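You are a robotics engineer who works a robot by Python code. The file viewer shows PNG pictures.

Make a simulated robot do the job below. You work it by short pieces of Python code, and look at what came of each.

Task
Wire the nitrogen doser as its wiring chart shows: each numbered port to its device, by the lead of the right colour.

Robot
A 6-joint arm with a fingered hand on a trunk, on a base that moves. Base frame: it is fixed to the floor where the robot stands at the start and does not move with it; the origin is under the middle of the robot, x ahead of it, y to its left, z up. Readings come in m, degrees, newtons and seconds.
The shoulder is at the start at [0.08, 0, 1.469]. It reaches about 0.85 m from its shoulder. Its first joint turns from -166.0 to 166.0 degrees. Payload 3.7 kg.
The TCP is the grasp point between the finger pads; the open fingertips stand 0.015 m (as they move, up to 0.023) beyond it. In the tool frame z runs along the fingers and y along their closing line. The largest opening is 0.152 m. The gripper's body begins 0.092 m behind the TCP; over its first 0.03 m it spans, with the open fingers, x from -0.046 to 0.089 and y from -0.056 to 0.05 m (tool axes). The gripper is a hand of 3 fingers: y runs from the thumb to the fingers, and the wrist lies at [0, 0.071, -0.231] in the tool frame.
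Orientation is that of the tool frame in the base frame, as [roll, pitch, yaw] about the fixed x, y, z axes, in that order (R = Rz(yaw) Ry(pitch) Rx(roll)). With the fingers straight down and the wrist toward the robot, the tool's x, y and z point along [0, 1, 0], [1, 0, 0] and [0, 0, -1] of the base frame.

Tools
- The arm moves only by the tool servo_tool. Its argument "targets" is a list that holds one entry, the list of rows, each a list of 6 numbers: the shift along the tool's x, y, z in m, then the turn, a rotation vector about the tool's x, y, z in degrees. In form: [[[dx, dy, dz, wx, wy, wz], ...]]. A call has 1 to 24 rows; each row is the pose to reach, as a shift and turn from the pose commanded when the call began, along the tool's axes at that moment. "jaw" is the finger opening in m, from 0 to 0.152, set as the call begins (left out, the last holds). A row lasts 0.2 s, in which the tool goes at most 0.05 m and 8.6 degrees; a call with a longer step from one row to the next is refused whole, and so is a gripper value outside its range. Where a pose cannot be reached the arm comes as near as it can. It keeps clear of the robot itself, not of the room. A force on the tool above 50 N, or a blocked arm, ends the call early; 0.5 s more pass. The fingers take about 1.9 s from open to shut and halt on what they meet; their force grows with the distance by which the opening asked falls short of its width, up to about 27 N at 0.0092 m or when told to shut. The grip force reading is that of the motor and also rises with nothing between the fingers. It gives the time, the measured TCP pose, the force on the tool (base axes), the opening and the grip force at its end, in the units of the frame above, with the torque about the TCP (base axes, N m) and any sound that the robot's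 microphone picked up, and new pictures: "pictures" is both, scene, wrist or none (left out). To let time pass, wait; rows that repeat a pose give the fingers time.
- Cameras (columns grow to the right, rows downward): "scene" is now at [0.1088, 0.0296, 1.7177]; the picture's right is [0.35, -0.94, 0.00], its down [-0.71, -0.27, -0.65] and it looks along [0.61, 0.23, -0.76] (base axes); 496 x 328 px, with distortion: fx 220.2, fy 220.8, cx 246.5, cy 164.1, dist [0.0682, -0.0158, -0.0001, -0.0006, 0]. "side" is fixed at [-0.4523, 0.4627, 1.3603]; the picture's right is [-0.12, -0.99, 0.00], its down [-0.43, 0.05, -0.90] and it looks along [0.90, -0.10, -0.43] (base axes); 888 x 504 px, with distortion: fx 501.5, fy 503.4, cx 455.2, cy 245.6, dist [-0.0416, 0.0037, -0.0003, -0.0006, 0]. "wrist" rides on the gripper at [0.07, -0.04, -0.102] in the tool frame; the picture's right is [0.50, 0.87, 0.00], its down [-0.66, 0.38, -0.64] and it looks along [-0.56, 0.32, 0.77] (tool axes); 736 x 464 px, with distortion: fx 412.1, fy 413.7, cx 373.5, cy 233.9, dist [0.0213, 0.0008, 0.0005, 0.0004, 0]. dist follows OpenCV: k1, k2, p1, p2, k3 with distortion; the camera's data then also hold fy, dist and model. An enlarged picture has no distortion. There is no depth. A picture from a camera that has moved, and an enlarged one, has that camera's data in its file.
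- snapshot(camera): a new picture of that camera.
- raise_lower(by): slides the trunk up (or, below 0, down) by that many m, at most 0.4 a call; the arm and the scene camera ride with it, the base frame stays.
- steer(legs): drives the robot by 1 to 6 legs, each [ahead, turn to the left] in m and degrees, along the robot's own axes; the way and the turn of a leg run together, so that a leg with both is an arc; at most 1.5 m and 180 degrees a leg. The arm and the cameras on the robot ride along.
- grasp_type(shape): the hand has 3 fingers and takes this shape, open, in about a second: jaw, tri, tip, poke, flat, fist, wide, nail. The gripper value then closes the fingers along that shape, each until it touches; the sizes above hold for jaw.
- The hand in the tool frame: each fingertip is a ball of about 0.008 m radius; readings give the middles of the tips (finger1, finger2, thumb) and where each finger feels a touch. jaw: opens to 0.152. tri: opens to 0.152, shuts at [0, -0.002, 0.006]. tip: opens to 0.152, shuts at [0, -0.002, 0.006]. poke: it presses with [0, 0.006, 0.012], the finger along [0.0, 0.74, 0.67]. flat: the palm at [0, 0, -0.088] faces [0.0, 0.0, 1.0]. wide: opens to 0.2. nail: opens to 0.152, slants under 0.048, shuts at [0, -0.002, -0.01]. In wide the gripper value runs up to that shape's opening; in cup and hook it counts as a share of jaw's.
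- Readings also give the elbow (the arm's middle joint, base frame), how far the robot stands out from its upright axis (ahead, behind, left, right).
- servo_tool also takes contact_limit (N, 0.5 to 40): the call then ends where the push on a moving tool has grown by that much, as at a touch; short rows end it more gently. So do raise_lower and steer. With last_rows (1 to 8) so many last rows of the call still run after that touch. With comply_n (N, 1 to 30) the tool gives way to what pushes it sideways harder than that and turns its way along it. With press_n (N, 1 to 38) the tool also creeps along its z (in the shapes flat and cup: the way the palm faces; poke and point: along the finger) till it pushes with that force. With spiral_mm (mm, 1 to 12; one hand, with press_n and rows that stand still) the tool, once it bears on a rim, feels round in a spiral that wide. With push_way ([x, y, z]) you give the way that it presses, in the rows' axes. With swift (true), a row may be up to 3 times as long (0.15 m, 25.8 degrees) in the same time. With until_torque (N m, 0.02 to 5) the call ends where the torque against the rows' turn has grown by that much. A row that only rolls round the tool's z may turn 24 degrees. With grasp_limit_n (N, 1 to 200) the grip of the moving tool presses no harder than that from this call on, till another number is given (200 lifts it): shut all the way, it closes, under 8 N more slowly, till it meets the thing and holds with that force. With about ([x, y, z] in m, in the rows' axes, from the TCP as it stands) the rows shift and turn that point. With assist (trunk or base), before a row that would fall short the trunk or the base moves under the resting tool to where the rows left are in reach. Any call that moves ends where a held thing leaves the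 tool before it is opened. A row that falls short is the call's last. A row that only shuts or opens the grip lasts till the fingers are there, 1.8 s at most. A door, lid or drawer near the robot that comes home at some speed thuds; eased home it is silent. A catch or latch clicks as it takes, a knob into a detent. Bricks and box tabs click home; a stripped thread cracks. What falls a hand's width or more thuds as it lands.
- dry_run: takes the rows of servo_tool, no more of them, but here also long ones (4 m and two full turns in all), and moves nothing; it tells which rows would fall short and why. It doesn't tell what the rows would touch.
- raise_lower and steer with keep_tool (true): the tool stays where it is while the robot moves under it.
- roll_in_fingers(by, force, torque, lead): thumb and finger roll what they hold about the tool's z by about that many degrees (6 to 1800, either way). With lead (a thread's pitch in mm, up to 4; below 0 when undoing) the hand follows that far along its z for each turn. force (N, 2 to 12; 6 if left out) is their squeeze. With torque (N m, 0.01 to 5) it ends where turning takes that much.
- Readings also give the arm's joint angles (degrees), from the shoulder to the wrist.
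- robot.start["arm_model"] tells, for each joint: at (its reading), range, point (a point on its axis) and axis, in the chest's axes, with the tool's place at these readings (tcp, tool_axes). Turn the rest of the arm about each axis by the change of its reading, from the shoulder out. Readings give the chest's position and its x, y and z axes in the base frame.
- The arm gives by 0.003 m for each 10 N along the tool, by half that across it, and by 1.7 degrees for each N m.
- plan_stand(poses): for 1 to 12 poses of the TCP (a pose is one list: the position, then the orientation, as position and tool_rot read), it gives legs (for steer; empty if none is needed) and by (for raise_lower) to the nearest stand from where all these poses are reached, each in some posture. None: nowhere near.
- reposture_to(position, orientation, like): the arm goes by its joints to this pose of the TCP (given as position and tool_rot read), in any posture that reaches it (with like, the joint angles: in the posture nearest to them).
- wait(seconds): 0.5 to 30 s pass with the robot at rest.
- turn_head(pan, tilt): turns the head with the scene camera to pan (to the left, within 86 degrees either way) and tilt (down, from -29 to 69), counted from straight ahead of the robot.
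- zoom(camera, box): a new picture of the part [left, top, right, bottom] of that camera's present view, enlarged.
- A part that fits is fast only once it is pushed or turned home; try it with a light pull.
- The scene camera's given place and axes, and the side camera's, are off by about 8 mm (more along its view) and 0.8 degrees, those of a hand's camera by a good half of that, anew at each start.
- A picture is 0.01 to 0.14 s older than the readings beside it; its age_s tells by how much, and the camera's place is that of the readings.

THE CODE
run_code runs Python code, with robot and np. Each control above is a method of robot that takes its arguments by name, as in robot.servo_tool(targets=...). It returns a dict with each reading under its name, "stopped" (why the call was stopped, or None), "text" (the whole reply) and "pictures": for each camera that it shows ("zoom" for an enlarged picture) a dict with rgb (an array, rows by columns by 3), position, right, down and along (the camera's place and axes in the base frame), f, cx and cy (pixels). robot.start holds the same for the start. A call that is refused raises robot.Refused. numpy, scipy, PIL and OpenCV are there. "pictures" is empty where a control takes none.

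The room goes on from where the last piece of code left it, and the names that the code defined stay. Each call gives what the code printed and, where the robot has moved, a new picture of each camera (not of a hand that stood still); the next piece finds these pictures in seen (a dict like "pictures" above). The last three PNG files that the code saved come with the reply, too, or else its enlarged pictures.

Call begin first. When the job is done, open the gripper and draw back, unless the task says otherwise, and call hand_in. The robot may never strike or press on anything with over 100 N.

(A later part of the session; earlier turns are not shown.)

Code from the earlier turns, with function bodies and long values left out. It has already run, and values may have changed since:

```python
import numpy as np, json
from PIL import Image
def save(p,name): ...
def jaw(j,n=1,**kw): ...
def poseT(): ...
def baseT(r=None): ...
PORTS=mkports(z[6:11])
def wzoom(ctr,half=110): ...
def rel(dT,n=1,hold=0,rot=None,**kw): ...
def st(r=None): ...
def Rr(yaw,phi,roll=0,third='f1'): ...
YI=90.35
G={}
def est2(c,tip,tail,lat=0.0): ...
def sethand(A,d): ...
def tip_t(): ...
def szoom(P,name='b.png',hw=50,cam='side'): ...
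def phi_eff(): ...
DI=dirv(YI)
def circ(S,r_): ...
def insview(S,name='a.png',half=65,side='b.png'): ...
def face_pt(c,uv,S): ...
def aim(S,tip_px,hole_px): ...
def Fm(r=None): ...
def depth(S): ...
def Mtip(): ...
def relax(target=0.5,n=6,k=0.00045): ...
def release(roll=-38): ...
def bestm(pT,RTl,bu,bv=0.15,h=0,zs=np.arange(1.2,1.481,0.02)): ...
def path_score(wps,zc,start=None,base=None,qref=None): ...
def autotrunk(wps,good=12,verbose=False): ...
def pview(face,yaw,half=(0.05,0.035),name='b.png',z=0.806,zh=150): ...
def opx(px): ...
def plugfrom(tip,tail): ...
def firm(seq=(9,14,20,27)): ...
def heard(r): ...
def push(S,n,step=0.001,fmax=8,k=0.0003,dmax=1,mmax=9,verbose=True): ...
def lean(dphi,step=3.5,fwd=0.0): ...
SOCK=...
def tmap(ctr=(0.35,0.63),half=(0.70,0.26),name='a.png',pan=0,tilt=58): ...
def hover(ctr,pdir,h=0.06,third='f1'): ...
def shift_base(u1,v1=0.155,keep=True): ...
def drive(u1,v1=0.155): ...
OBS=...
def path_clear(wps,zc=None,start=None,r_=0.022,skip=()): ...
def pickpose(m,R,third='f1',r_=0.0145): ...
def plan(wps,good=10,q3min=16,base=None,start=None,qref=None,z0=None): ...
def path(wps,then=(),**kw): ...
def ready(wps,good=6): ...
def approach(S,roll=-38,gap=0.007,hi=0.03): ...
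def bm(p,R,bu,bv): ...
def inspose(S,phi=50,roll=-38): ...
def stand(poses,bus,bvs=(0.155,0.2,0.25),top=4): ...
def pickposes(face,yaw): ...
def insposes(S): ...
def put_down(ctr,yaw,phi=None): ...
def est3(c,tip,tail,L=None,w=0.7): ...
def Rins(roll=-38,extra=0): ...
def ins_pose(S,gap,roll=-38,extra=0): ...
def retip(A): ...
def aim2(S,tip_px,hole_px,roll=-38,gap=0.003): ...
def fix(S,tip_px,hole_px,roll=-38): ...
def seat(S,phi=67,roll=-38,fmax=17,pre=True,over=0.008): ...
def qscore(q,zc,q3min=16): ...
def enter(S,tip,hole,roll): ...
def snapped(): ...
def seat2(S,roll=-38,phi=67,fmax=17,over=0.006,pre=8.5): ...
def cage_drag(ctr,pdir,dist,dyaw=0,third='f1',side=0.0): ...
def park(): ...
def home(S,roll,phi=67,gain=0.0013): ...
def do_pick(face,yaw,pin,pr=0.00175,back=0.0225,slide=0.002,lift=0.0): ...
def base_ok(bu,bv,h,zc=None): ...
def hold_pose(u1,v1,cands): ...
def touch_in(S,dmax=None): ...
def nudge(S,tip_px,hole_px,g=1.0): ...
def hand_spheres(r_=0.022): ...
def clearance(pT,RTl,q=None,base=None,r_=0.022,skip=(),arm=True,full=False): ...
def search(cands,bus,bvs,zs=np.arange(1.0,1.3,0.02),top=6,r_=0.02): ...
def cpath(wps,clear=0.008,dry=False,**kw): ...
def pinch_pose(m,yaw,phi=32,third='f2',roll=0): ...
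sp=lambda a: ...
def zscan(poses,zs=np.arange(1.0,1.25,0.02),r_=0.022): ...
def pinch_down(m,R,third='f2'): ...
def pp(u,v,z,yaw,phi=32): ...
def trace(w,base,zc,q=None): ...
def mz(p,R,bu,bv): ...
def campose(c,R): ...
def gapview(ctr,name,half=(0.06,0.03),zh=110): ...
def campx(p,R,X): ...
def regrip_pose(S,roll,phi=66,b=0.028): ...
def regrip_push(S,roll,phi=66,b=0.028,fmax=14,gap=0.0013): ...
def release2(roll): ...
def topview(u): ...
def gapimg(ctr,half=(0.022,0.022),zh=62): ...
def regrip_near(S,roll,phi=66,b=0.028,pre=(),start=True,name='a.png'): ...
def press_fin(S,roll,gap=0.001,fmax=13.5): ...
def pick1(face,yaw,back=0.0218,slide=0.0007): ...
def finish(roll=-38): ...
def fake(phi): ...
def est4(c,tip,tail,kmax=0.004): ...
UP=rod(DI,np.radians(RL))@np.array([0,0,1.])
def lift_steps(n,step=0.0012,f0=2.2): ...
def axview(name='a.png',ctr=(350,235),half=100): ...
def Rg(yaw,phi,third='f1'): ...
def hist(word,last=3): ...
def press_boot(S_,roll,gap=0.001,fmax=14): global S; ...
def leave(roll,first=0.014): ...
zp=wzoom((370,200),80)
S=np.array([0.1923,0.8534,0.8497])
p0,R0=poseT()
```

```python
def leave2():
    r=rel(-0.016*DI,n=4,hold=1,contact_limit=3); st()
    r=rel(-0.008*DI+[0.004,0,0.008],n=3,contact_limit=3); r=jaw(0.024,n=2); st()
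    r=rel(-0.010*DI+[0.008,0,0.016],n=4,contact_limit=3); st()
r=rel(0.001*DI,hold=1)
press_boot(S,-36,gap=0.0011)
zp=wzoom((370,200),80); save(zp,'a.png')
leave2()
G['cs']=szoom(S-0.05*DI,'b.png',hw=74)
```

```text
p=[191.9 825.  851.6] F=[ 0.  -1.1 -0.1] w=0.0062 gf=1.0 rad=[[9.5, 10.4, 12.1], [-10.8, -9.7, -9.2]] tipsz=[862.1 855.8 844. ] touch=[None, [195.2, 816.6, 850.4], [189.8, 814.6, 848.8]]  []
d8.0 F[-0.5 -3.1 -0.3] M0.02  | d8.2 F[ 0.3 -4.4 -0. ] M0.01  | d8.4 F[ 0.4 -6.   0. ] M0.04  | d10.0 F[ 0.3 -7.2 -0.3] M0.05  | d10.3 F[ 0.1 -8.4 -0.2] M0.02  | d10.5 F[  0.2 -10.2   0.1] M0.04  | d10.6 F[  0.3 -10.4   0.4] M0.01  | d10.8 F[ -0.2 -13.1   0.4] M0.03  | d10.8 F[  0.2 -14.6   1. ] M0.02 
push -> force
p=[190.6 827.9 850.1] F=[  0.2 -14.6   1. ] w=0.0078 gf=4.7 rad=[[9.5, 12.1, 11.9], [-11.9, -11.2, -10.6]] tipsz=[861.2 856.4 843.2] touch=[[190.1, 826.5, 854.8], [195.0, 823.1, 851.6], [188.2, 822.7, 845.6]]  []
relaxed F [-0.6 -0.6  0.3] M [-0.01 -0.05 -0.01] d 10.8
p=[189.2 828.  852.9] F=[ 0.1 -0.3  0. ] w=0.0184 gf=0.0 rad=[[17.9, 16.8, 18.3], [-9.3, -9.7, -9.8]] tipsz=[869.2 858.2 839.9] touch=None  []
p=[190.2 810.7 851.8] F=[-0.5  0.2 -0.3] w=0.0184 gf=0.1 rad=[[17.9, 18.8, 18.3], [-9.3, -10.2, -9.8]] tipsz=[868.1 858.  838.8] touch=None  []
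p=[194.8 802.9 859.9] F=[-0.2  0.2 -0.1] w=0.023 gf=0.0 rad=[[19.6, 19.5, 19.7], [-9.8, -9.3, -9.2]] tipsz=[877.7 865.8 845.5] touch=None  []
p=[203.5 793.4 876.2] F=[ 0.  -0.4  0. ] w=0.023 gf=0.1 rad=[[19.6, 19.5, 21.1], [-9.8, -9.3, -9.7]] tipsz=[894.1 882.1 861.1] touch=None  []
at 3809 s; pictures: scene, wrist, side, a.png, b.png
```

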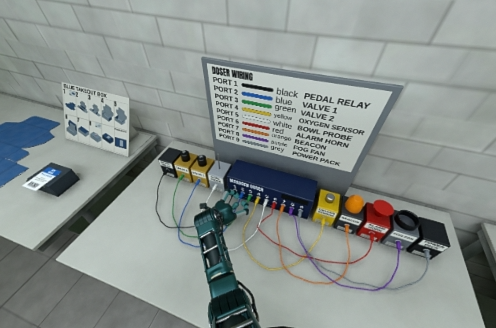

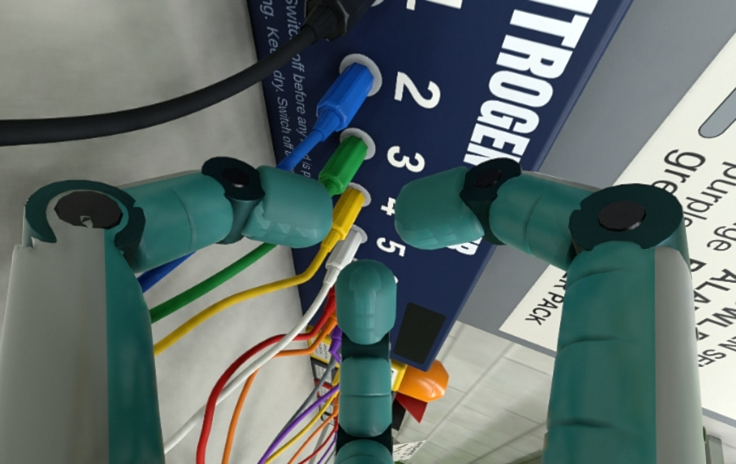

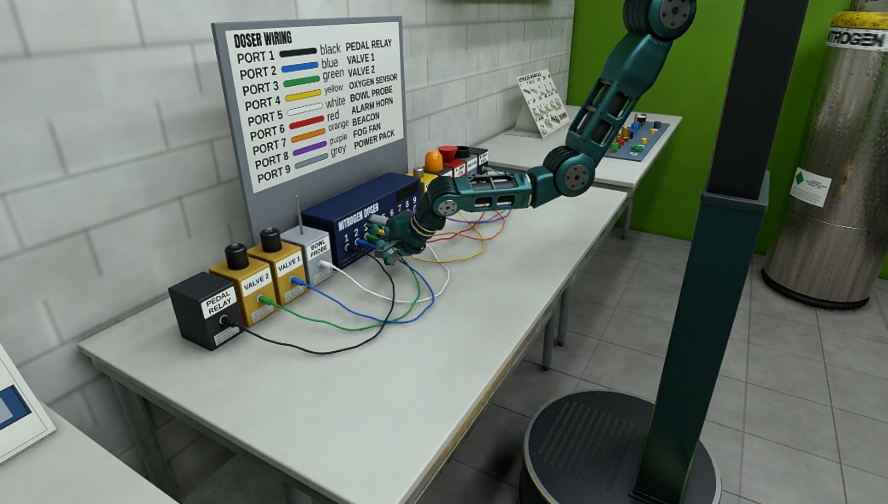

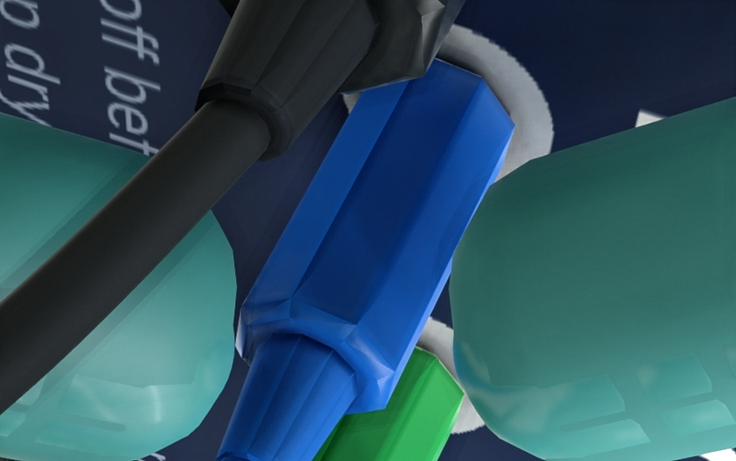

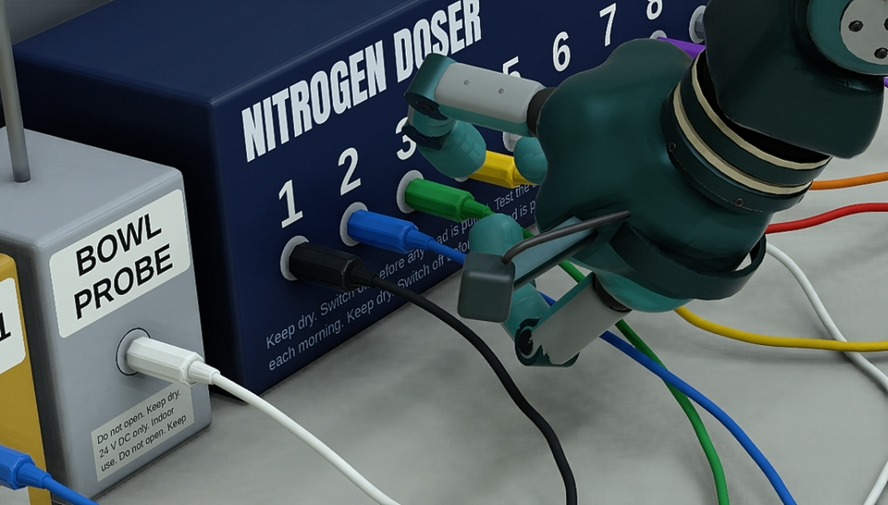

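```python
r=rel([0,0,0.04],n=4,contact_limit=3)
S=np.array([0.1563,0.8532,0.8497]); p0,R0=poseT(); regrip_near(S,-36,pre=[(p0+[-0.03,0,0.0],R0)])
G['cs']=szoom(S-0.05*DI,'b.png',hw=74)
```

```text
p=[155.7 827.4 849.9] F=[0.3 0.2 0.3] w=0.023 gf=0.1 rad=[[19.6, 19.5, 20.7], [-9.8, -9.3, -10.0]] tipsz=[867.9 855.6 835.2] touch=None  []
at 3820 s; pictures: scene, wrist, side, a.png, b.png
```

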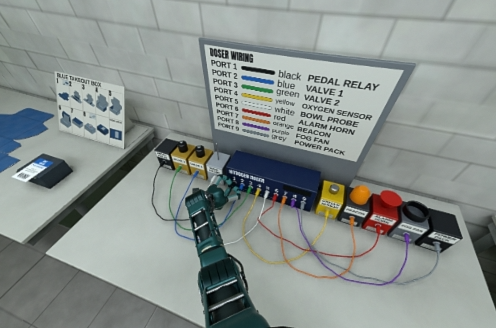

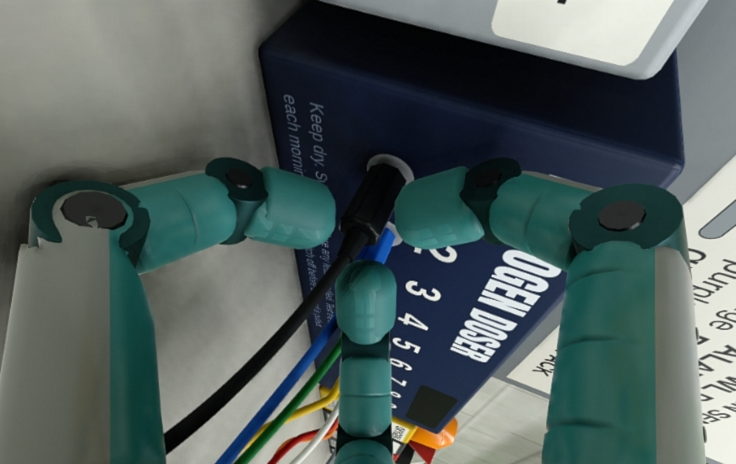

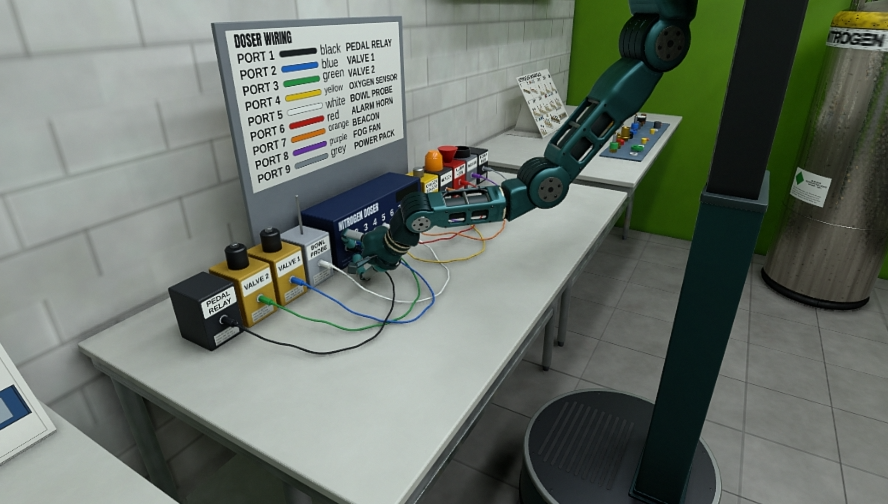

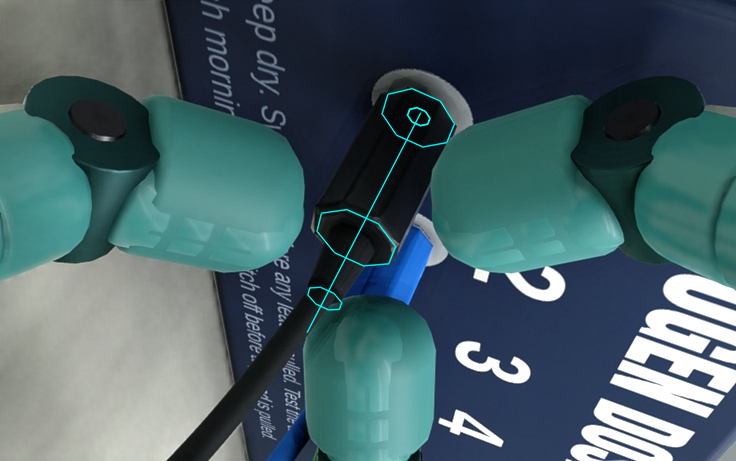

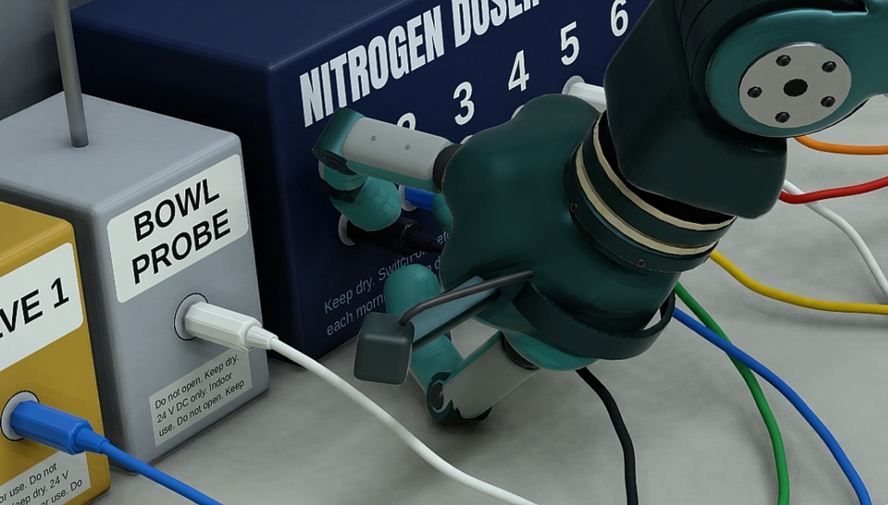

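```python
r=rel(-0.001*DI+0.001*UP,hold=1)
press_boot(S,-36,gap=0.0013)
zp=wzoom((370,200),80); save(zp,'a.png')
leave2()
r=rel([0,0,0.04],n=4,contact_limit=3); st()
```

```text
p=[154.2 825.2 851.2] F=[-0.2 -1.5 -0. ] w=0.0065 gf=2.5 rad=[[7.5, 10.0, 12.3], [-13.0, -10.1, -10.8]] tipsz=[861.3 856.1 844.2] touch=[None, [158.5, 818.0, 852.3], [149.8, 817.8, 848.9]]  []
d7.6 F[-0.4 -3.3  0.4] M0.02  | d7.6 F[ 0.  -4.5  0.2] M0.01  | d7.8 F[ 0.4 -6.2  0. ] M0.03  | d7.9 F[ 0.2 -8.1  1. ] M0.08  | d8.9 F[-0.1 -8.8  0.7] M0.04  | d8.9 F[ 0.4 -8.7  0.8] M0.07  | d9.6 F[ 0.6 -9.7  0.4] M0.06  | d9.8 F[  0.9 -10.4   0.7] M0.05  | d10.1 F[  0.5 -12.7   0.1] M0.03  | d10.3 F[  0.7 -14.6   0.2] M0.07 
push -> force
p=[155.1 827.8 852.2] F=[  0.7 -14.6   0.2] w=0.0074 gf=4.6 rad=[[7.4, 11.4, 12.0], [-13.2, -11.1, -10.7]] tipsz=[862.3 858.1 845. ] touch=[[154.1, 823.4, 857.2], [159.0, 822.7, 854.9], [150.2, 821.7, 848.3]]  []
relaxed F [-0.1 -0.5 -0. ] M [ 0.02  0.01 -0.  ] d 8.9
p=[154.8 825.7 851.3] F=[-0.   0.1 -0.2] w=0.0186 gf=0.0 rad=[[16.7, 17.4, 18.5], [-9.8, -9.9, -9.6]] tipsz=[867.1 857.7 838. ] touch=None  []
p=[154.7 811.7 851.8] F=[0.4 0.1 0.5] w=0.0186 gf=0.1 rad=[[16.7, 17.4, 18.5], [-9.8, -9.9, -9.6]] tipsz=[867.6 858.2 838.5] touch=None  []
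p=[157.7 801.4 860. ] F=[-0.2 -0.  -0.2] w=0.0229 gf=0.1 rad=[[19.5, 19.2, 20.2], [-10.1, -9.8, -9.8]] tipsz=[877.7 866.3 845.3] touch=None  []
p=[166.7 791.3 876.4] F=[ 0.6 -0.3  0.5] w=0.023 gf=0.0 rad=[[19.5, 19.2, 20.2], [-10.1, -9.8, -9.8]] tipsz=[894.2 882.7 861.7] touch=None  []
p=[168.2 791.9 914.3] F=[ 1.2  0.1 -0.6] w=0.023 gf=0.0 rad=[[19.5, 19.2, 20.2], [-10.1, -9.8, -9.8]] tipsz=[932.1 920.6 899.6] touch=None  []
at 3844 s; pictures: scene, wrist, side, a.png
```

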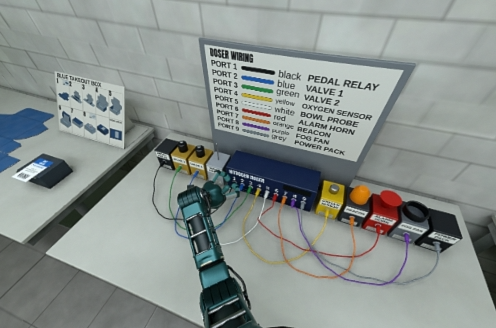

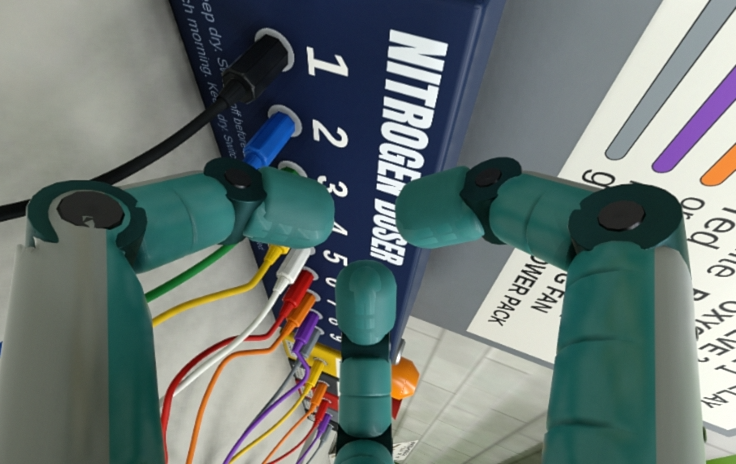

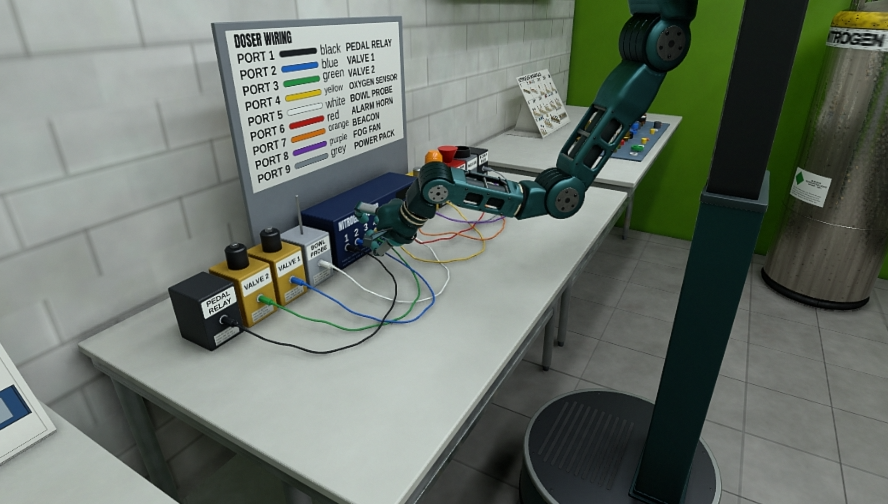

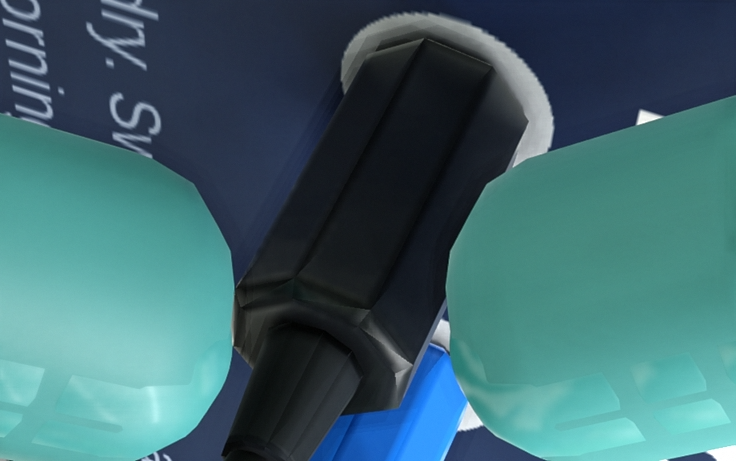

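```python
p0,R0=poseT(); cpath([(np.array([0.22,0.78,1.02]),Rr(100,45,-10))])
ims=[]
w=[campose([PORTS[3][0]+0.03,0.840,1.14],Rr(105,34,8))]; cpath(w,contact_limit=5)
i3=[gapimg(PORTS[j]) for j in (2,3,4)]
w=[campose([PORTS[0][0]+0.03,0.839,1.14],Rr(105,34,8))]; cpath(w,contact_limit=5)
i1=[gapimg(PORTS[j]) for j in (0,1)]
w=[campose([SOCK['probe'][0]+0.025,0.838,1.16],Rr(105,34,8))]; cpath(w,contact_limit=5)
ip=[gapimg(SOCK['probe'])]
Image.fromarray(np.hstack(ip+i1)).save('a.png'); Image.fromarray(np.hstack(i3)).save('b.png'); st()
```

```text
p=[ 138.9  873.6 1043.7] F=[-0.3  0.2  0.4] w=0.023 gf=0.1 rad=[[19.5, 19.2, 20.2], [-10.1, -9.8, -9.8]] tipsz=[1062.7 1044.4 1048.3] touch=None  []
at 3867 s; pictures: scene, wrist, side, a.png, b.png
```

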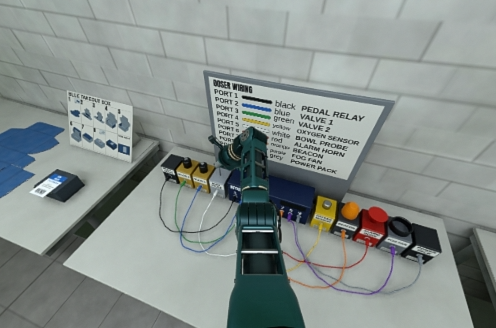

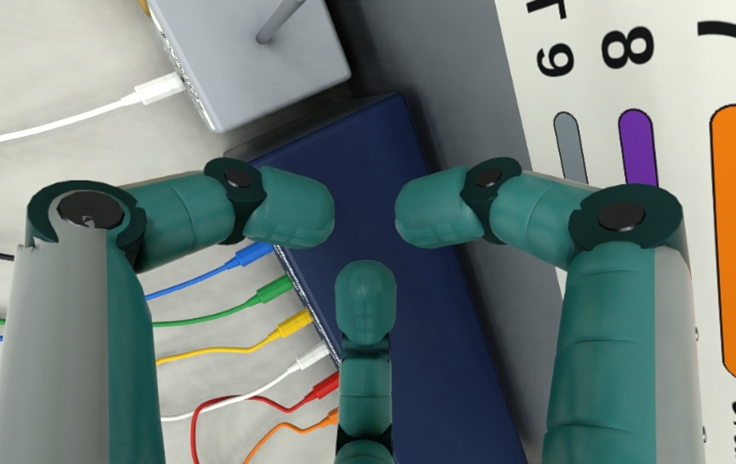

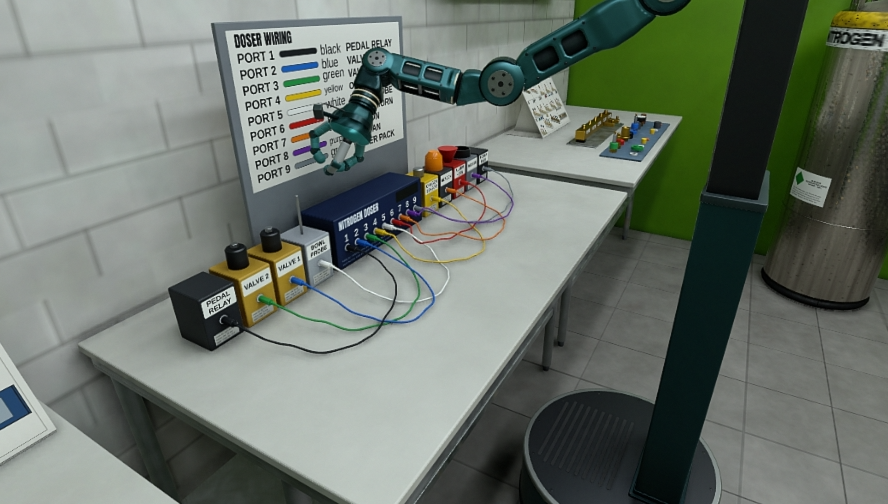

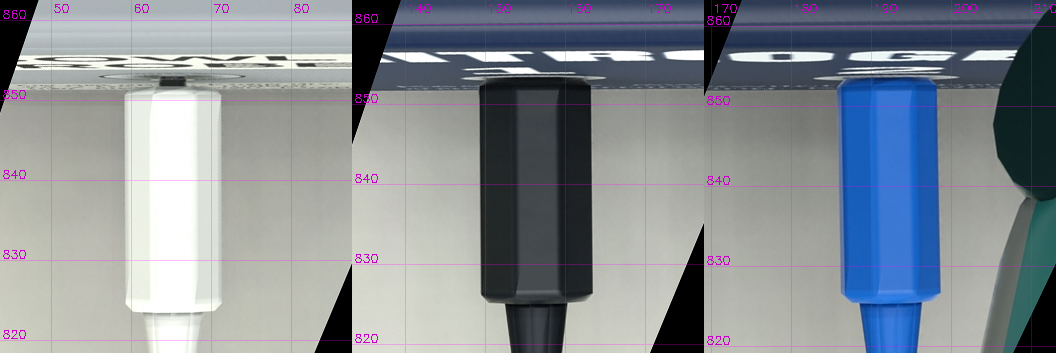

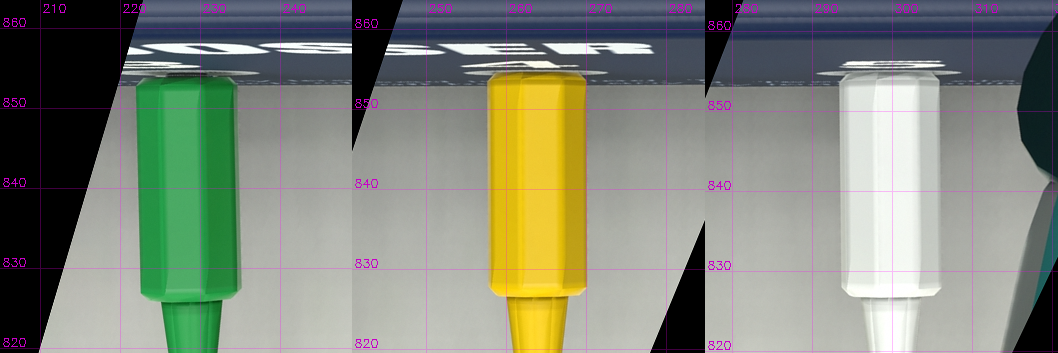

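```python
ps=[]
for k in ('probe','v1','v2','pedal'):
    a=regrip_pose(SOCK[k],-26); ps+=[a,(a[0]-0.045*DI+[0,0,0.06],a[1])]
    print(k,'here',bm(*a,*baseT()[:2]))
stand(ps,np.arange(0.0,0.46,0.05),bvs=(0.155,0.2,0.25))
pv=[campose([SOCK[k][0]+0.025,0.838,1.16],Rr(105,34,8)) for k in ('probe','v1','v2','pedal')]
stand(ps+pv,np.arange(0.0,0.46,0.05),bvs=(0.155,0.2,0.25))
print(OBS)
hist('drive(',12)
```

```text
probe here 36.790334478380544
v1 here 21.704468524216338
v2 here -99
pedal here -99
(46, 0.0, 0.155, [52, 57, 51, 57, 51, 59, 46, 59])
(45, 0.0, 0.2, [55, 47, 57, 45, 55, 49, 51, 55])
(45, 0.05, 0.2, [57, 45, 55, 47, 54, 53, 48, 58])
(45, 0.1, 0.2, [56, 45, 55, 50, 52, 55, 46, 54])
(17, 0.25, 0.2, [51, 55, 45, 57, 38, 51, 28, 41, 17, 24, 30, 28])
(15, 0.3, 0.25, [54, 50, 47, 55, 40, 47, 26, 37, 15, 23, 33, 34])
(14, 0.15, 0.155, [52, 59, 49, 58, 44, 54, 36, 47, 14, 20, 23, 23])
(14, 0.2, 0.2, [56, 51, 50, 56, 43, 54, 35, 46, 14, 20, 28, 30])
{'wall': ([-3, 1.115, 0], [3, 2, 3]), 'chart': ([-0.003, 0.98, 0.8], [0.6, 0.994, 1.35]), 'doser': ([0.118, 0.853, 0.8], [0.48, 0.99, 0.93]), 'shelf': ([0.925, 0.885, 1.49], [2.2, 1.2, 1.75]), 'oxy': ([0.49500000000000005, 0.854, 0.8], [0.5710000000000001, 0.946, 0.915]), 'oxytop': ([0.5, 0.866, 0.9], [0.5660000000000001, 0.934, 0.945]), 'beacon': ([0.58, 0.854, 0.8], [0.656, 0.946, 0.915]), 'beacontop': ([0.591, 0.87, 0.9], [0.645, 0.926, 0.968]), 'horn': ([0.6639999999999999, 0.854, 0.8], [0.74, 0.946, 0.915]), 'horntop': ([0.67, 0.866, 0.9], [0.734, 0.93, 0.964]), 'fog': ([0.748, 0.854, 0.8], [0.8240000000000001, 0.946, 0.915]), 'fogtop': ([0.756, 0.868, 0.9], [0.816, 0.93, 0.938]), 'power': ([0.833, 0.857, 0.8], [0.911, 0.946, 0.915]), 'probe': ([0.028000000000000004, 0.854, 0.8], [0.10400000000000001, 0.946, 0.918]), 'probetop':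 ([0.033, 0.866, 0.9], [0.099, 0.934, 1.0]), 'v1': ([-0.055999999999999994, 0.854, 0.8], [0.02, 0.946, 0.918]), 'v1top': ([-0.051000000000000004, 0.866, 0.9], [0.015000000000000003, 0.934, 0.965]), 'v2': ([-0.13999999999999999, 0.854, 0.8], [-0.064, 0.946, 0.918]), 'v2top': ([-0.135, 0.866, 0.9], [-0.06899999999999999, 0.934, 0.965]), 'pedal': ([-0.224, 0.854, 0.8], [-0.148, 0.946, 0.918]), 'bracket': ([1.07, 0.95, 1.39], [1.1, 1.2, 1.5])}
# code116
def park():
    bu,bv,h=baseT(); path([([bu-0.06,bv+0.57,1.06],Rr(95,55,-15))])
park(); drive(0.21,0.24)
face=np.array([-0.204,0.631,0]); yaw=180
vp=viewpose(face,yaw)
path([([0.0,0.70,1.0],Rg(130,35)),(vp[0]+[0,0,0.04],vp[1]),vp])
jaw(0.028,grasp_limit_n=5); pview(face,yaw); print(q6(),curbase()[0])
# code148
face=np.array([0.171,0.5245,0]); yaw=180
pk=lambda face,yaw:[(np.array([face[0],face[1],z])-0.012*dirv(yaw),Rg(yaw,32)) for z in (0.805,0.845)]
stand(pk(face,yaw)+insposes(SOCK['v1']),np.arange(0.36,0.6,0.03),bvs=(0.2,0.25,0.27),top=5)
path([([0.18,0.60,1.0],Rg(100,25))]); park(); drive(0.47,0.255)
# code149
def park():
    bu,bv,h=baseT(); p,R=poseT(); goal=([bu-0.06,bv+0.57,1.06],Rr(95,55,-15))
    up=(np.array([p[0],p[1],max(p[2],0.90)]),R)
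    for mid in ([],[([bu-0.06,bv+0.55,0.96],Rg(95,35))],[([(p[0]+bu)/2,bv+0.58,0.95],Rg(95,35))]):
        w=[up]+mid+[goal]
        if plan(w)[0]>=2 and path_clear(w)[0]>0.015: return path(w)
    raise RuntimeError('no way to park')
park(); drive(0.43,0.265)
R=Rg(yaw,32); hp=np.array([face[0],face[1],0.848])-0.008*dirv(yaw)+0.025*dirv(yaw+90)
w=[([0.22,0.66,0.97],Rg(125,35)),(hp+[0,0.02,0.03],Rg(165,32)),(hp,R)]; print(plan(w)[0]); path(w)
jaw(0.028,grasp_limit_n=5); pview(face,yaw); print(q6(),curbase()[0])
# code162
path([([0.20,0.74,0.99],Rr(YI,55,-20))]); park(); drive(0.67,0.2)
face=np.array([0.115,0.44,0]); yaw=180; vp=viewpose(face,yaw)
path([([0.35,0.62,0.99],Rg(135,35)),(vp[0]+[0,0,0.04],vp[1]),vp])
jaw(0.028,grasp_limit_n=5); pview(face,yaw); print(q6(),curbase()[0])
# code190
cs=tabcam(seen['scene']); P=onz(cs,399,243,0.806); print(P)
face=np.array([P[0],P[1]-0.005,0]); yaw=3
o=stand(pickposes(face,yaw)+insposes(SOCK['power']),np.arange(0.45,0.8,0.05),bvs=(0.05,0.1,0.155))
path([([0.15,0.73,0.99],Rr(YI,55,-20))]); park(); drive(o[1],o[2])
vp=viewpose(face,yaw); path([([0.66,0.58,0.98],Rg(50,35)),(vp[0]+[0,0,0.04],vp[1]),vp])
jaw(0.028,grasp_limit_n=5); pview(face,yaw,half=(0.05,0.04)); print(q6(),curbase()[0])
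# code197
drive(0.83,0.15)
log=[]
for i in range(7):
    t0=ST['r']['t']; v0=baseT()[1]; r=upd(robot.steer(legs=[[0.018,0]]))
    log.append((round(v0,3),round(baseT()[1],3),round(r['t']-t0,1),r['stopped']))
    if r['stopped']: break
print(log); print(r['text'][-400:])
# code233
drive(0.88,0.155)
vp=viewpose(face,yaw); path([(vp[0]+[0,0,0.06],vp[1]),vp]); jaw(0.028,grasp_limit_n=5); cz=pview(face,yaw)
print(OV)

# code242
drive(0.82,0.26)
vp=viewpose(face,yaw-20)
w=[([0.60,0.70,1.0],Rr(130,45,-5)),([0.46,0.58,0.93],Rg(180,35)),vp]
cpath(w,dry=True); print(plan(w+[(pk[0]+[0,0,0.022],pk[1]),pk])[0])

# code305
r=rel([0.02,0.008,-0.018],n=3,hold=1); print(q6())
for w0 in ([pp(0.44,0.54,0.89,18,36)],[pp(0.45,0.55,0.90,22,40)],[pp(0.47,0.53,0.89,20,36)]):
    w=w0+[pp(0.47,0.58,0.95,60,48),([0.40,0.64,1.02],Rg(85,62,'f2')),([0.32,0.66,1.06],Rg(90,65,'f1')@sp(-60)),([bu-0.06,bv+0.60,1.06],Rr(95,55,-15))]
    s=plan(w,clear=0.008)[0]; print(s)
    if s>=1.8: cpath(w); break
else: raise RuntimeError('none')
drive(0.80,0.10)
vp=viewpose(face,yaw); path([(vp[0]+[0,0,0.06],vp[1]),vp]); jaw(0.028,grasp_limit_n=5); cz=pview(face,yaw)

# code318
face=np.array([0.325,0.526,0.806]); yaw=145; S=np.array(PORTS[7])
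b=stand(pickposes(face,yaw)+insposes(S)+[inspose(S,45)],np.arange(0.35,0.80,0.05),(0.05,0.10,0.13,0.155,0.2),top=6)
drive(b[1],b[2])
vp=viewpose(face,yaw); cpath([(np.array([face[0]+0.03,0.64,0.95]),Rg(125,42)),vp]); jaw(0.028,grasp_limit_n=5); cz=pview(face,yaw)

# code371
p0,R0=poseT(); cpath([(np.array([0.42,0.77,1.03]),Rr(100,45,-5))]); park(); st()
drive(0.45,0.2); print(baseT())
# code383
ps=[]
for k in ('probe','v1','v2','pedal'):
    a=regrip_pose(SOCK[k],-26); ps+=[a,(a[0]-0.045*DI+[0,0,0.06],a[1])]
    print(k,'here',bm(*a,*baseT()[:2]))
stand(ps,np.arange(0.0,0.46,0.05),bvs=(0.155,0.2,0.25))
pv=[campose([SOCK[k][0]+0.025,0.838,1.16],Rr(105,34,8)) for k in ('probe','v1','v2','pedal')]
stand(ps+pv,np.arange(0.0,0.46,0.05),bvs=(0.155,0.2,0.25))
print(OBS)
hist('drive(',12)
at 3867 s; pictures: none, as the robot has not moved
```

```python
cpath([(np.array([0.25,0.77,1.06]),Rr(100,45,-5))]); park(); drive(0.22,0.205)
ims=[]
for k in ('v1','v2','pedal'):
    w=[campose([SOCK[k][0]+0.025,0.838,1.165],Rr(105,34,8))]
    if k=='v1': w=[(np.array([0.08,0.78,1.07]),Rr(100,42,0))]+w
    cpath(w,contact_limit=5); ims.append(gapimg(SOCK[k]))
Image.fromarray(np.hstack(ims[::-1])).save('a.png'); st()
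```

```text
t=3879.6 T=[0.1599 0.7783 1.0619] F=[-1.   0.7 -0.3] w=0.023 gf=0.2 J=[-6.0, 12.2, 0.0, 121.7, 21.6, -104.6, 50.1] [ 0.22   0.215 -1.   ]
p=[-115.4  875.9 1050.9] F=[-0.4 -0.2 -0.8] w=0.023 gf=0.2 rad=[[19.5, 19.2, 20.2], [-10.1, -9.8, -9.8]] tipsz=[1070.  1051.5 1055.5] touch=None  []
at 3899 s; pictures: scene, wrist, side, a.png
```

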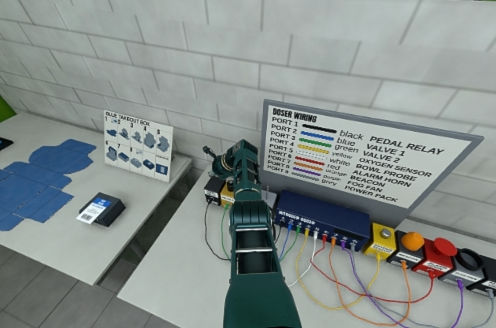

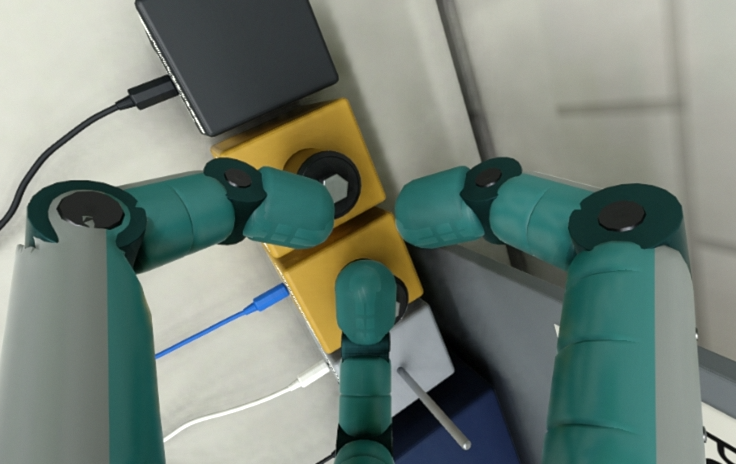

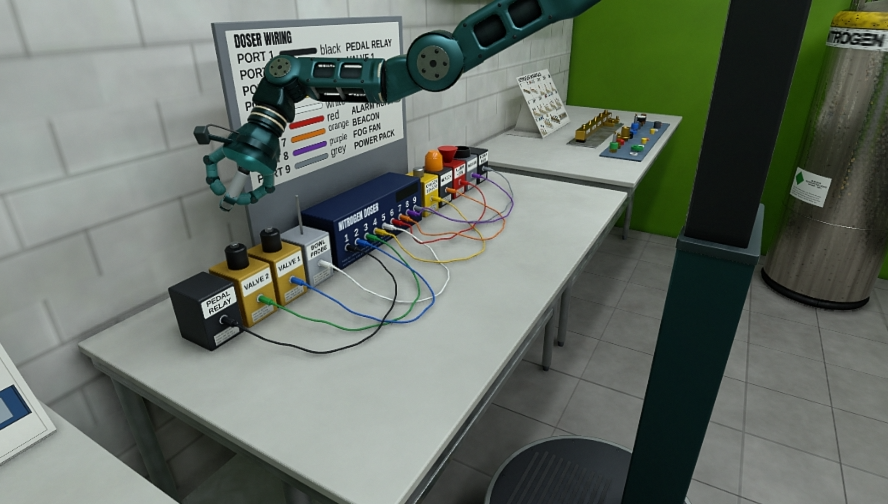

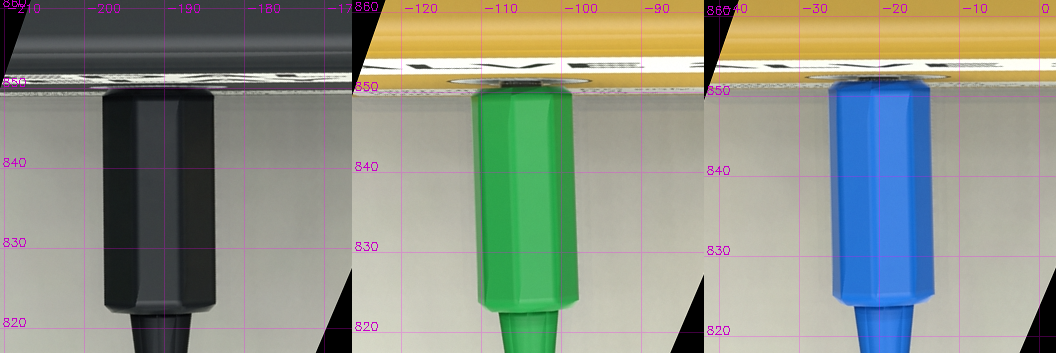

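```python
S=np.array([-0.1045,0.8512,0.8495]); regrip_near(S,-26,pre=[([-0.10,0.77,1.04],Rr(100,45,-5)),([-0.10,0.77,0.97],Rr(YI,55,-15))])
```

```text
p=[-104.5  820.7  851.3] F=[ 0.7 -0.1  0.4] w=0.023 gf=0.1 rad=[[19.5, 19.2, 20.2], [-10.1, -9.8, -9.8]] tipsz=[871.  854.7 838.6] touch=None  []
at 3918 s; pictures: scene, wrist, side, a.png
```

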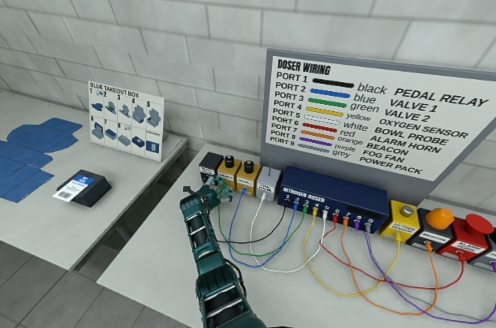

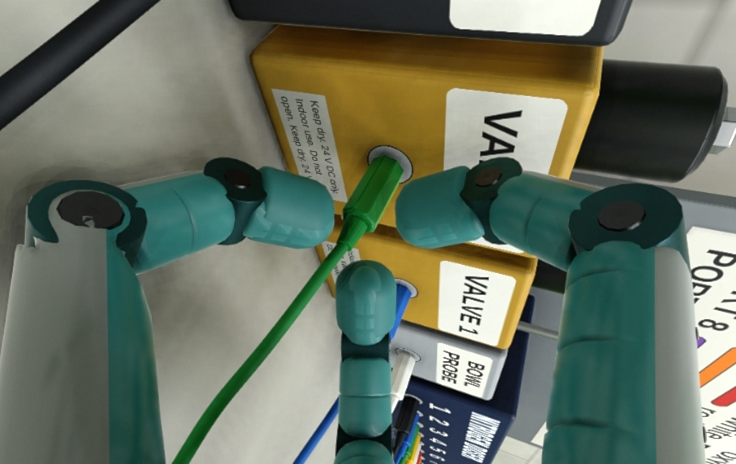

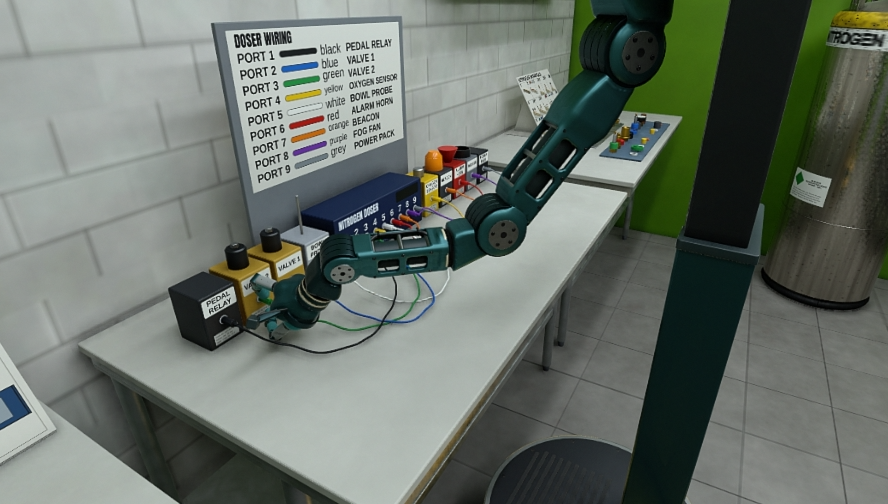

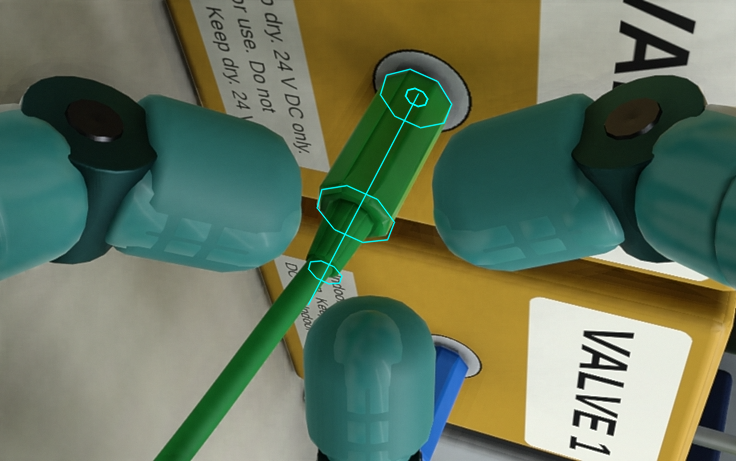

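```python
r=rel(0.0025*DI,n=2,hold=1)
press_boot(S,-26,gap=0.0007,fmax=13.5)
zp=wzoom((370,200),80); save(zp,'b.png')
leave2(); r=rel([0,0,0.04],n=4,contact_limit=3); st()
S=np.array([-0.0198,0.8520,0.8497]); p0,R0=poseT(); regrip_near(S,-26,pre=[(p0+[0.04,0,0.0],R0)])
```

```text
p=[-104.5  824.7  850.1] F=[ 0.  -1.3 -0.2] w=0.0058 gf=0.8 rad=[[8.0, 11.7, 12.7], [-10.8, -10.9, -10.6]] tipsz=[860.8 853.6 844. ] touch=[None, [-100.9, 814.6, 850.5], [-107.2, 814.5, 846.5]]  []
d8.4 F[-0.2 -3.9  0.2] M0.02  | d8.4 F[ 0.2 -4.4 -0.2] M0.03  | d8.7 F[-0.8 -6.2  0.3] M0.05  | d9.0 F[-0.5 -7.5  0.4] M0.04  | d9.3 F[-1.2 -8.7  0. ] M0.02  | d8.7 F[-1.4 -8.8  0. ] M0.03  | d9.8 F[ -0.9 -10.3  -0.1] M0.06  | d9.9 F[ -0.7 -12.1   0. ] M0.04  | d10.1 F[ -0.4 -13.8   0.3] M0.05 
push -> force
p=[-105.8  826.5  851.3] F=[ -0.4 -13.8   0.3] w=0.007 gf=3.3 rad=[[6.1, 11.1, 12.3], [-11.9, -10.8, -10.9]] tipsz=[860.4 855.2 845.3] touch=[[-108.0, 821.5, 854.3], [-101.5, 820.9, 852.4], [-110.0, 820.8, 847.0]]  []
relaxed F [-0.5 -0.3  0.1] M [ 0.01 -0.    0.01] d 7.2
p=[-105.1  823.8  852.8] F=[-0.1  0.1  0. ] w=0.0186 gf=0.0 rad=[[18.5, 17.9, 17.8], [-9.7, -10.7, -9.6]] tipsz=[871.4 856.3 842.5] touch=None  []
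p=[-105.5  808.2  852.2] F=[-0.2  0.1  0.3] w=0.0186 gf=0.0 rad=[[18.5, 17.9, 17.8], [-9.7, -10.7, -9.6]] tipsz=[870.7 855.7 841.8] touch=None  []
p=[-102.6  801.6  857.8] F=[0.  0.1 0.2] w=0.0236 gf=0.3 rad=[[20.1, 20.0, 20.5], [-10.0, -9.8, -9.6]] tipsz=[878.1 861.4 845.3] touch=None  []
p=[-94.4 790.8 874.6] F=[-0.5 -0.3  0. ] w=0.0236 gf=0.1 rad=[[20.1, 20.0, 20.5], [-10.0, -9.8, -9.6]] tipsz=[894.9 878.2 862.1] touch=None  []
p=[-93.8 791.7 915.9] F=[ 0.5 -0.   0.3] w=0.0236 gf=0.0 rad=[[20.1, 20.0, 20.5], [-10.0, -9.8, -9.6]] tipsz=[936.2 919.5 903.3] touch=None  []
p=[-22.1 824.9 850.6] F=[-0.8  0.5  0.3] w=0.0235 gf=0.1 rad=[[20.1, 20.0, 20.5], [-10.0, -9.8, -9.6]] tipsz=[870.9 854.2 838. ] touch=None  []
at 3949 s; pictures: scene, wrist, side, b.png, a.png
```

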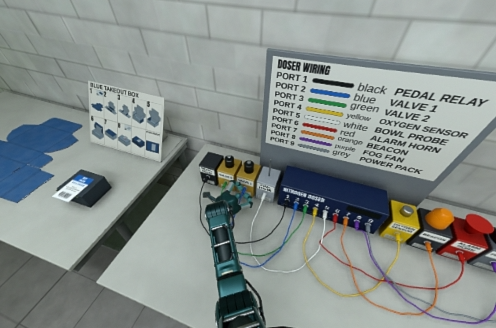

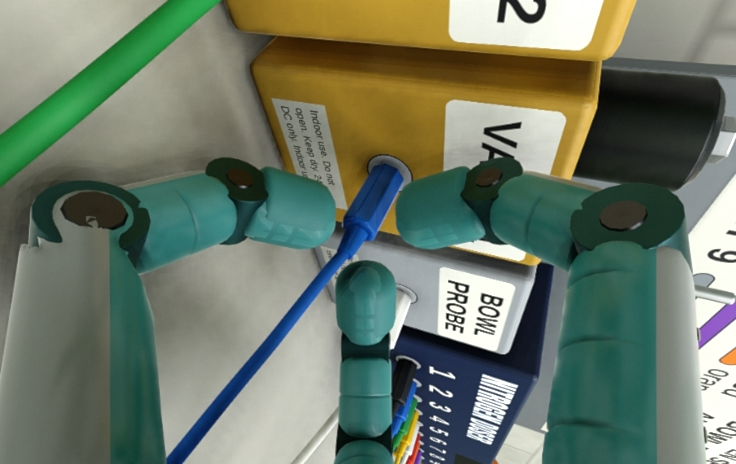

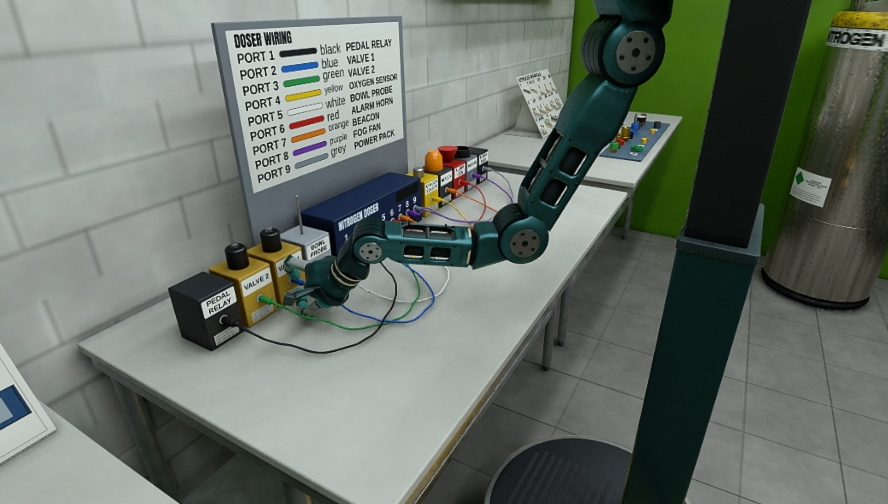

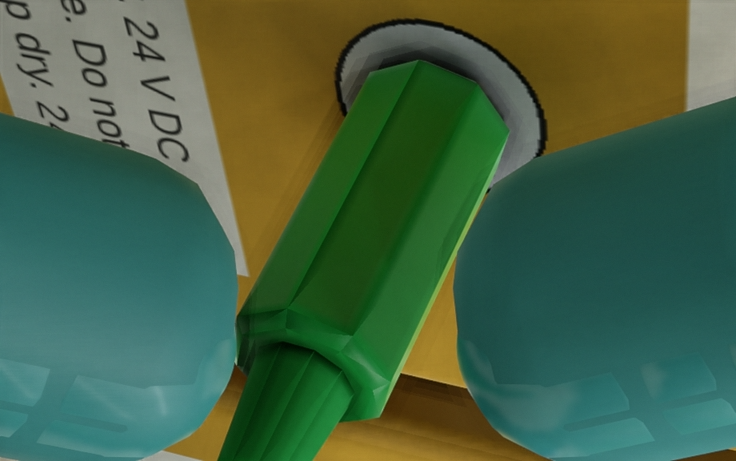

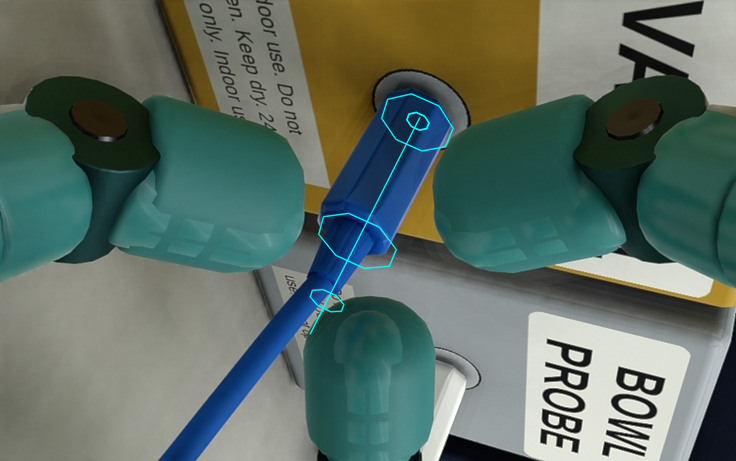

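```python
r=rel([0.001,0,0],hold=1)
press_boot(S,-26,gap=0.0005,fmax=13.5)
zp=wzoom((370,200),80); save(zp,'b.png')
leave2(); r=rel([0,0,0.04],n=4,contact_limit=3); st()
S=np.array([0.0654,0.8525,0.8497]); p0,R0=poseT(); regrip_near(S,-26,pre=[(p0+[0.04,0,0.0],R0)])
```

```text
p=[-19.4 822.8 851.3] F=[ 0.1 -0.3 -0. ] w=0.0054 gf=0.9 rad=[[9.9, 10.7, 10.6], [-11.1, -10.6, -9.5]] tipsz=[863.3 855.5 846.4] touch=[None, [-15.8, 812.2, 850.2], [-22.1, 812.0, 848.8]]  []
d8.7 F[-0.7 -2.8  0.1] M0.03  | d9.8 F[-0.  -3.2  0.1] M0.03  | d10.0 F[ 0.2 -4.4  0.1] M0.03  | d11.0 F[-0.1 -5.6 -0. ] M0.02  | d11.2 F[-0.9 -6.7  0.2] M0.05  | d11.5 F[-0.5 -8.  -0.3] M0.03  | d11.8 F[-0.4 -9.6 -0.3] M0.03  | d11.8 F[ -0.3 -10.2   0.2] M0.02  | d12.1 F[ -0.4 -12.   -0.2] M0.01  | d11.7 F[ -0.7 -13.9   0. ] M0.03 
push -> force
p=[-21.6 826.  851.2] F=[ -0.7 -13.9   0. ] w=0.0068 gf=2.6 rad=[[8.8, 10.7, 11.6], [-10.9, -10.6, -10.7]] tipsz=[862.7 855.4 846.3] touch=[[-24.1, 823.7, 855.5], [-16.2, 820.4, 852.0], [-24.7, 820.7, 847.4]]  []
relaxed F [ 0.2 -0.1 -0.2] M [0.02 0.02 0.03] d 10.2
p=[-22.  824.7 852.9] F=[ 0.   0.  -0.1] w=0.0188 gf=0.1 rad=[[18.3, 17.3, 17.1], [-10.2, -9.7, -10.5]] tipsz=[872.  856.3 843.1] touch=None  []
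p=[-21.2 809.1 852. ] F=[ 0.1 -0.5  0.5] w=0.0188 gf=0.0 rad=[[18.3, 17.3, 17.1], [-10.2, -9.7, -10.5]] tipsz=[871.1 855.4 842.2] touch=None  []
p=[-18.4 800.8 861.1] F=[-0.1 -0.4 -0.1] w=0.0229 gf=0.0 rad=[[19.4, 19.5, 19.8], [-9.9, -9.7, -10.4]] tipsz=[880.5 864.6 849.2] touch=None  []
p=[-10.6 789.6 877.5] F=[0.7 0.1 0.4] w=0.0229 gf=0.0 rad=[[19.4, 19.5, 19.8], [-9.9, -9.7, -10.4]] tipsz=[896.9 881.  865.7] touch=None  []
p=[ -9.3 790.8 915.7] F=[-0.4  0.5  0. ] w=0.0229 gf=0.0 rad=[[19.4, 19.5, 19.8], [-9.9, -9.7, -10.4]] tipsz=[935.1 919.2 903.9] touch=None  []
p=[ 63.7 822.8 851.6] F=[-0.4 -0.9 -0.6] w=0.0229 gf=0.1 rad=[[19.4, 19.5, 19.8], [-9.9, -9.7, -10.4]] tipsz=[871.  855.1 839.7] touch=None  []
at 3981 s; pictures: scene, wrist, side, b.png, a.png
```

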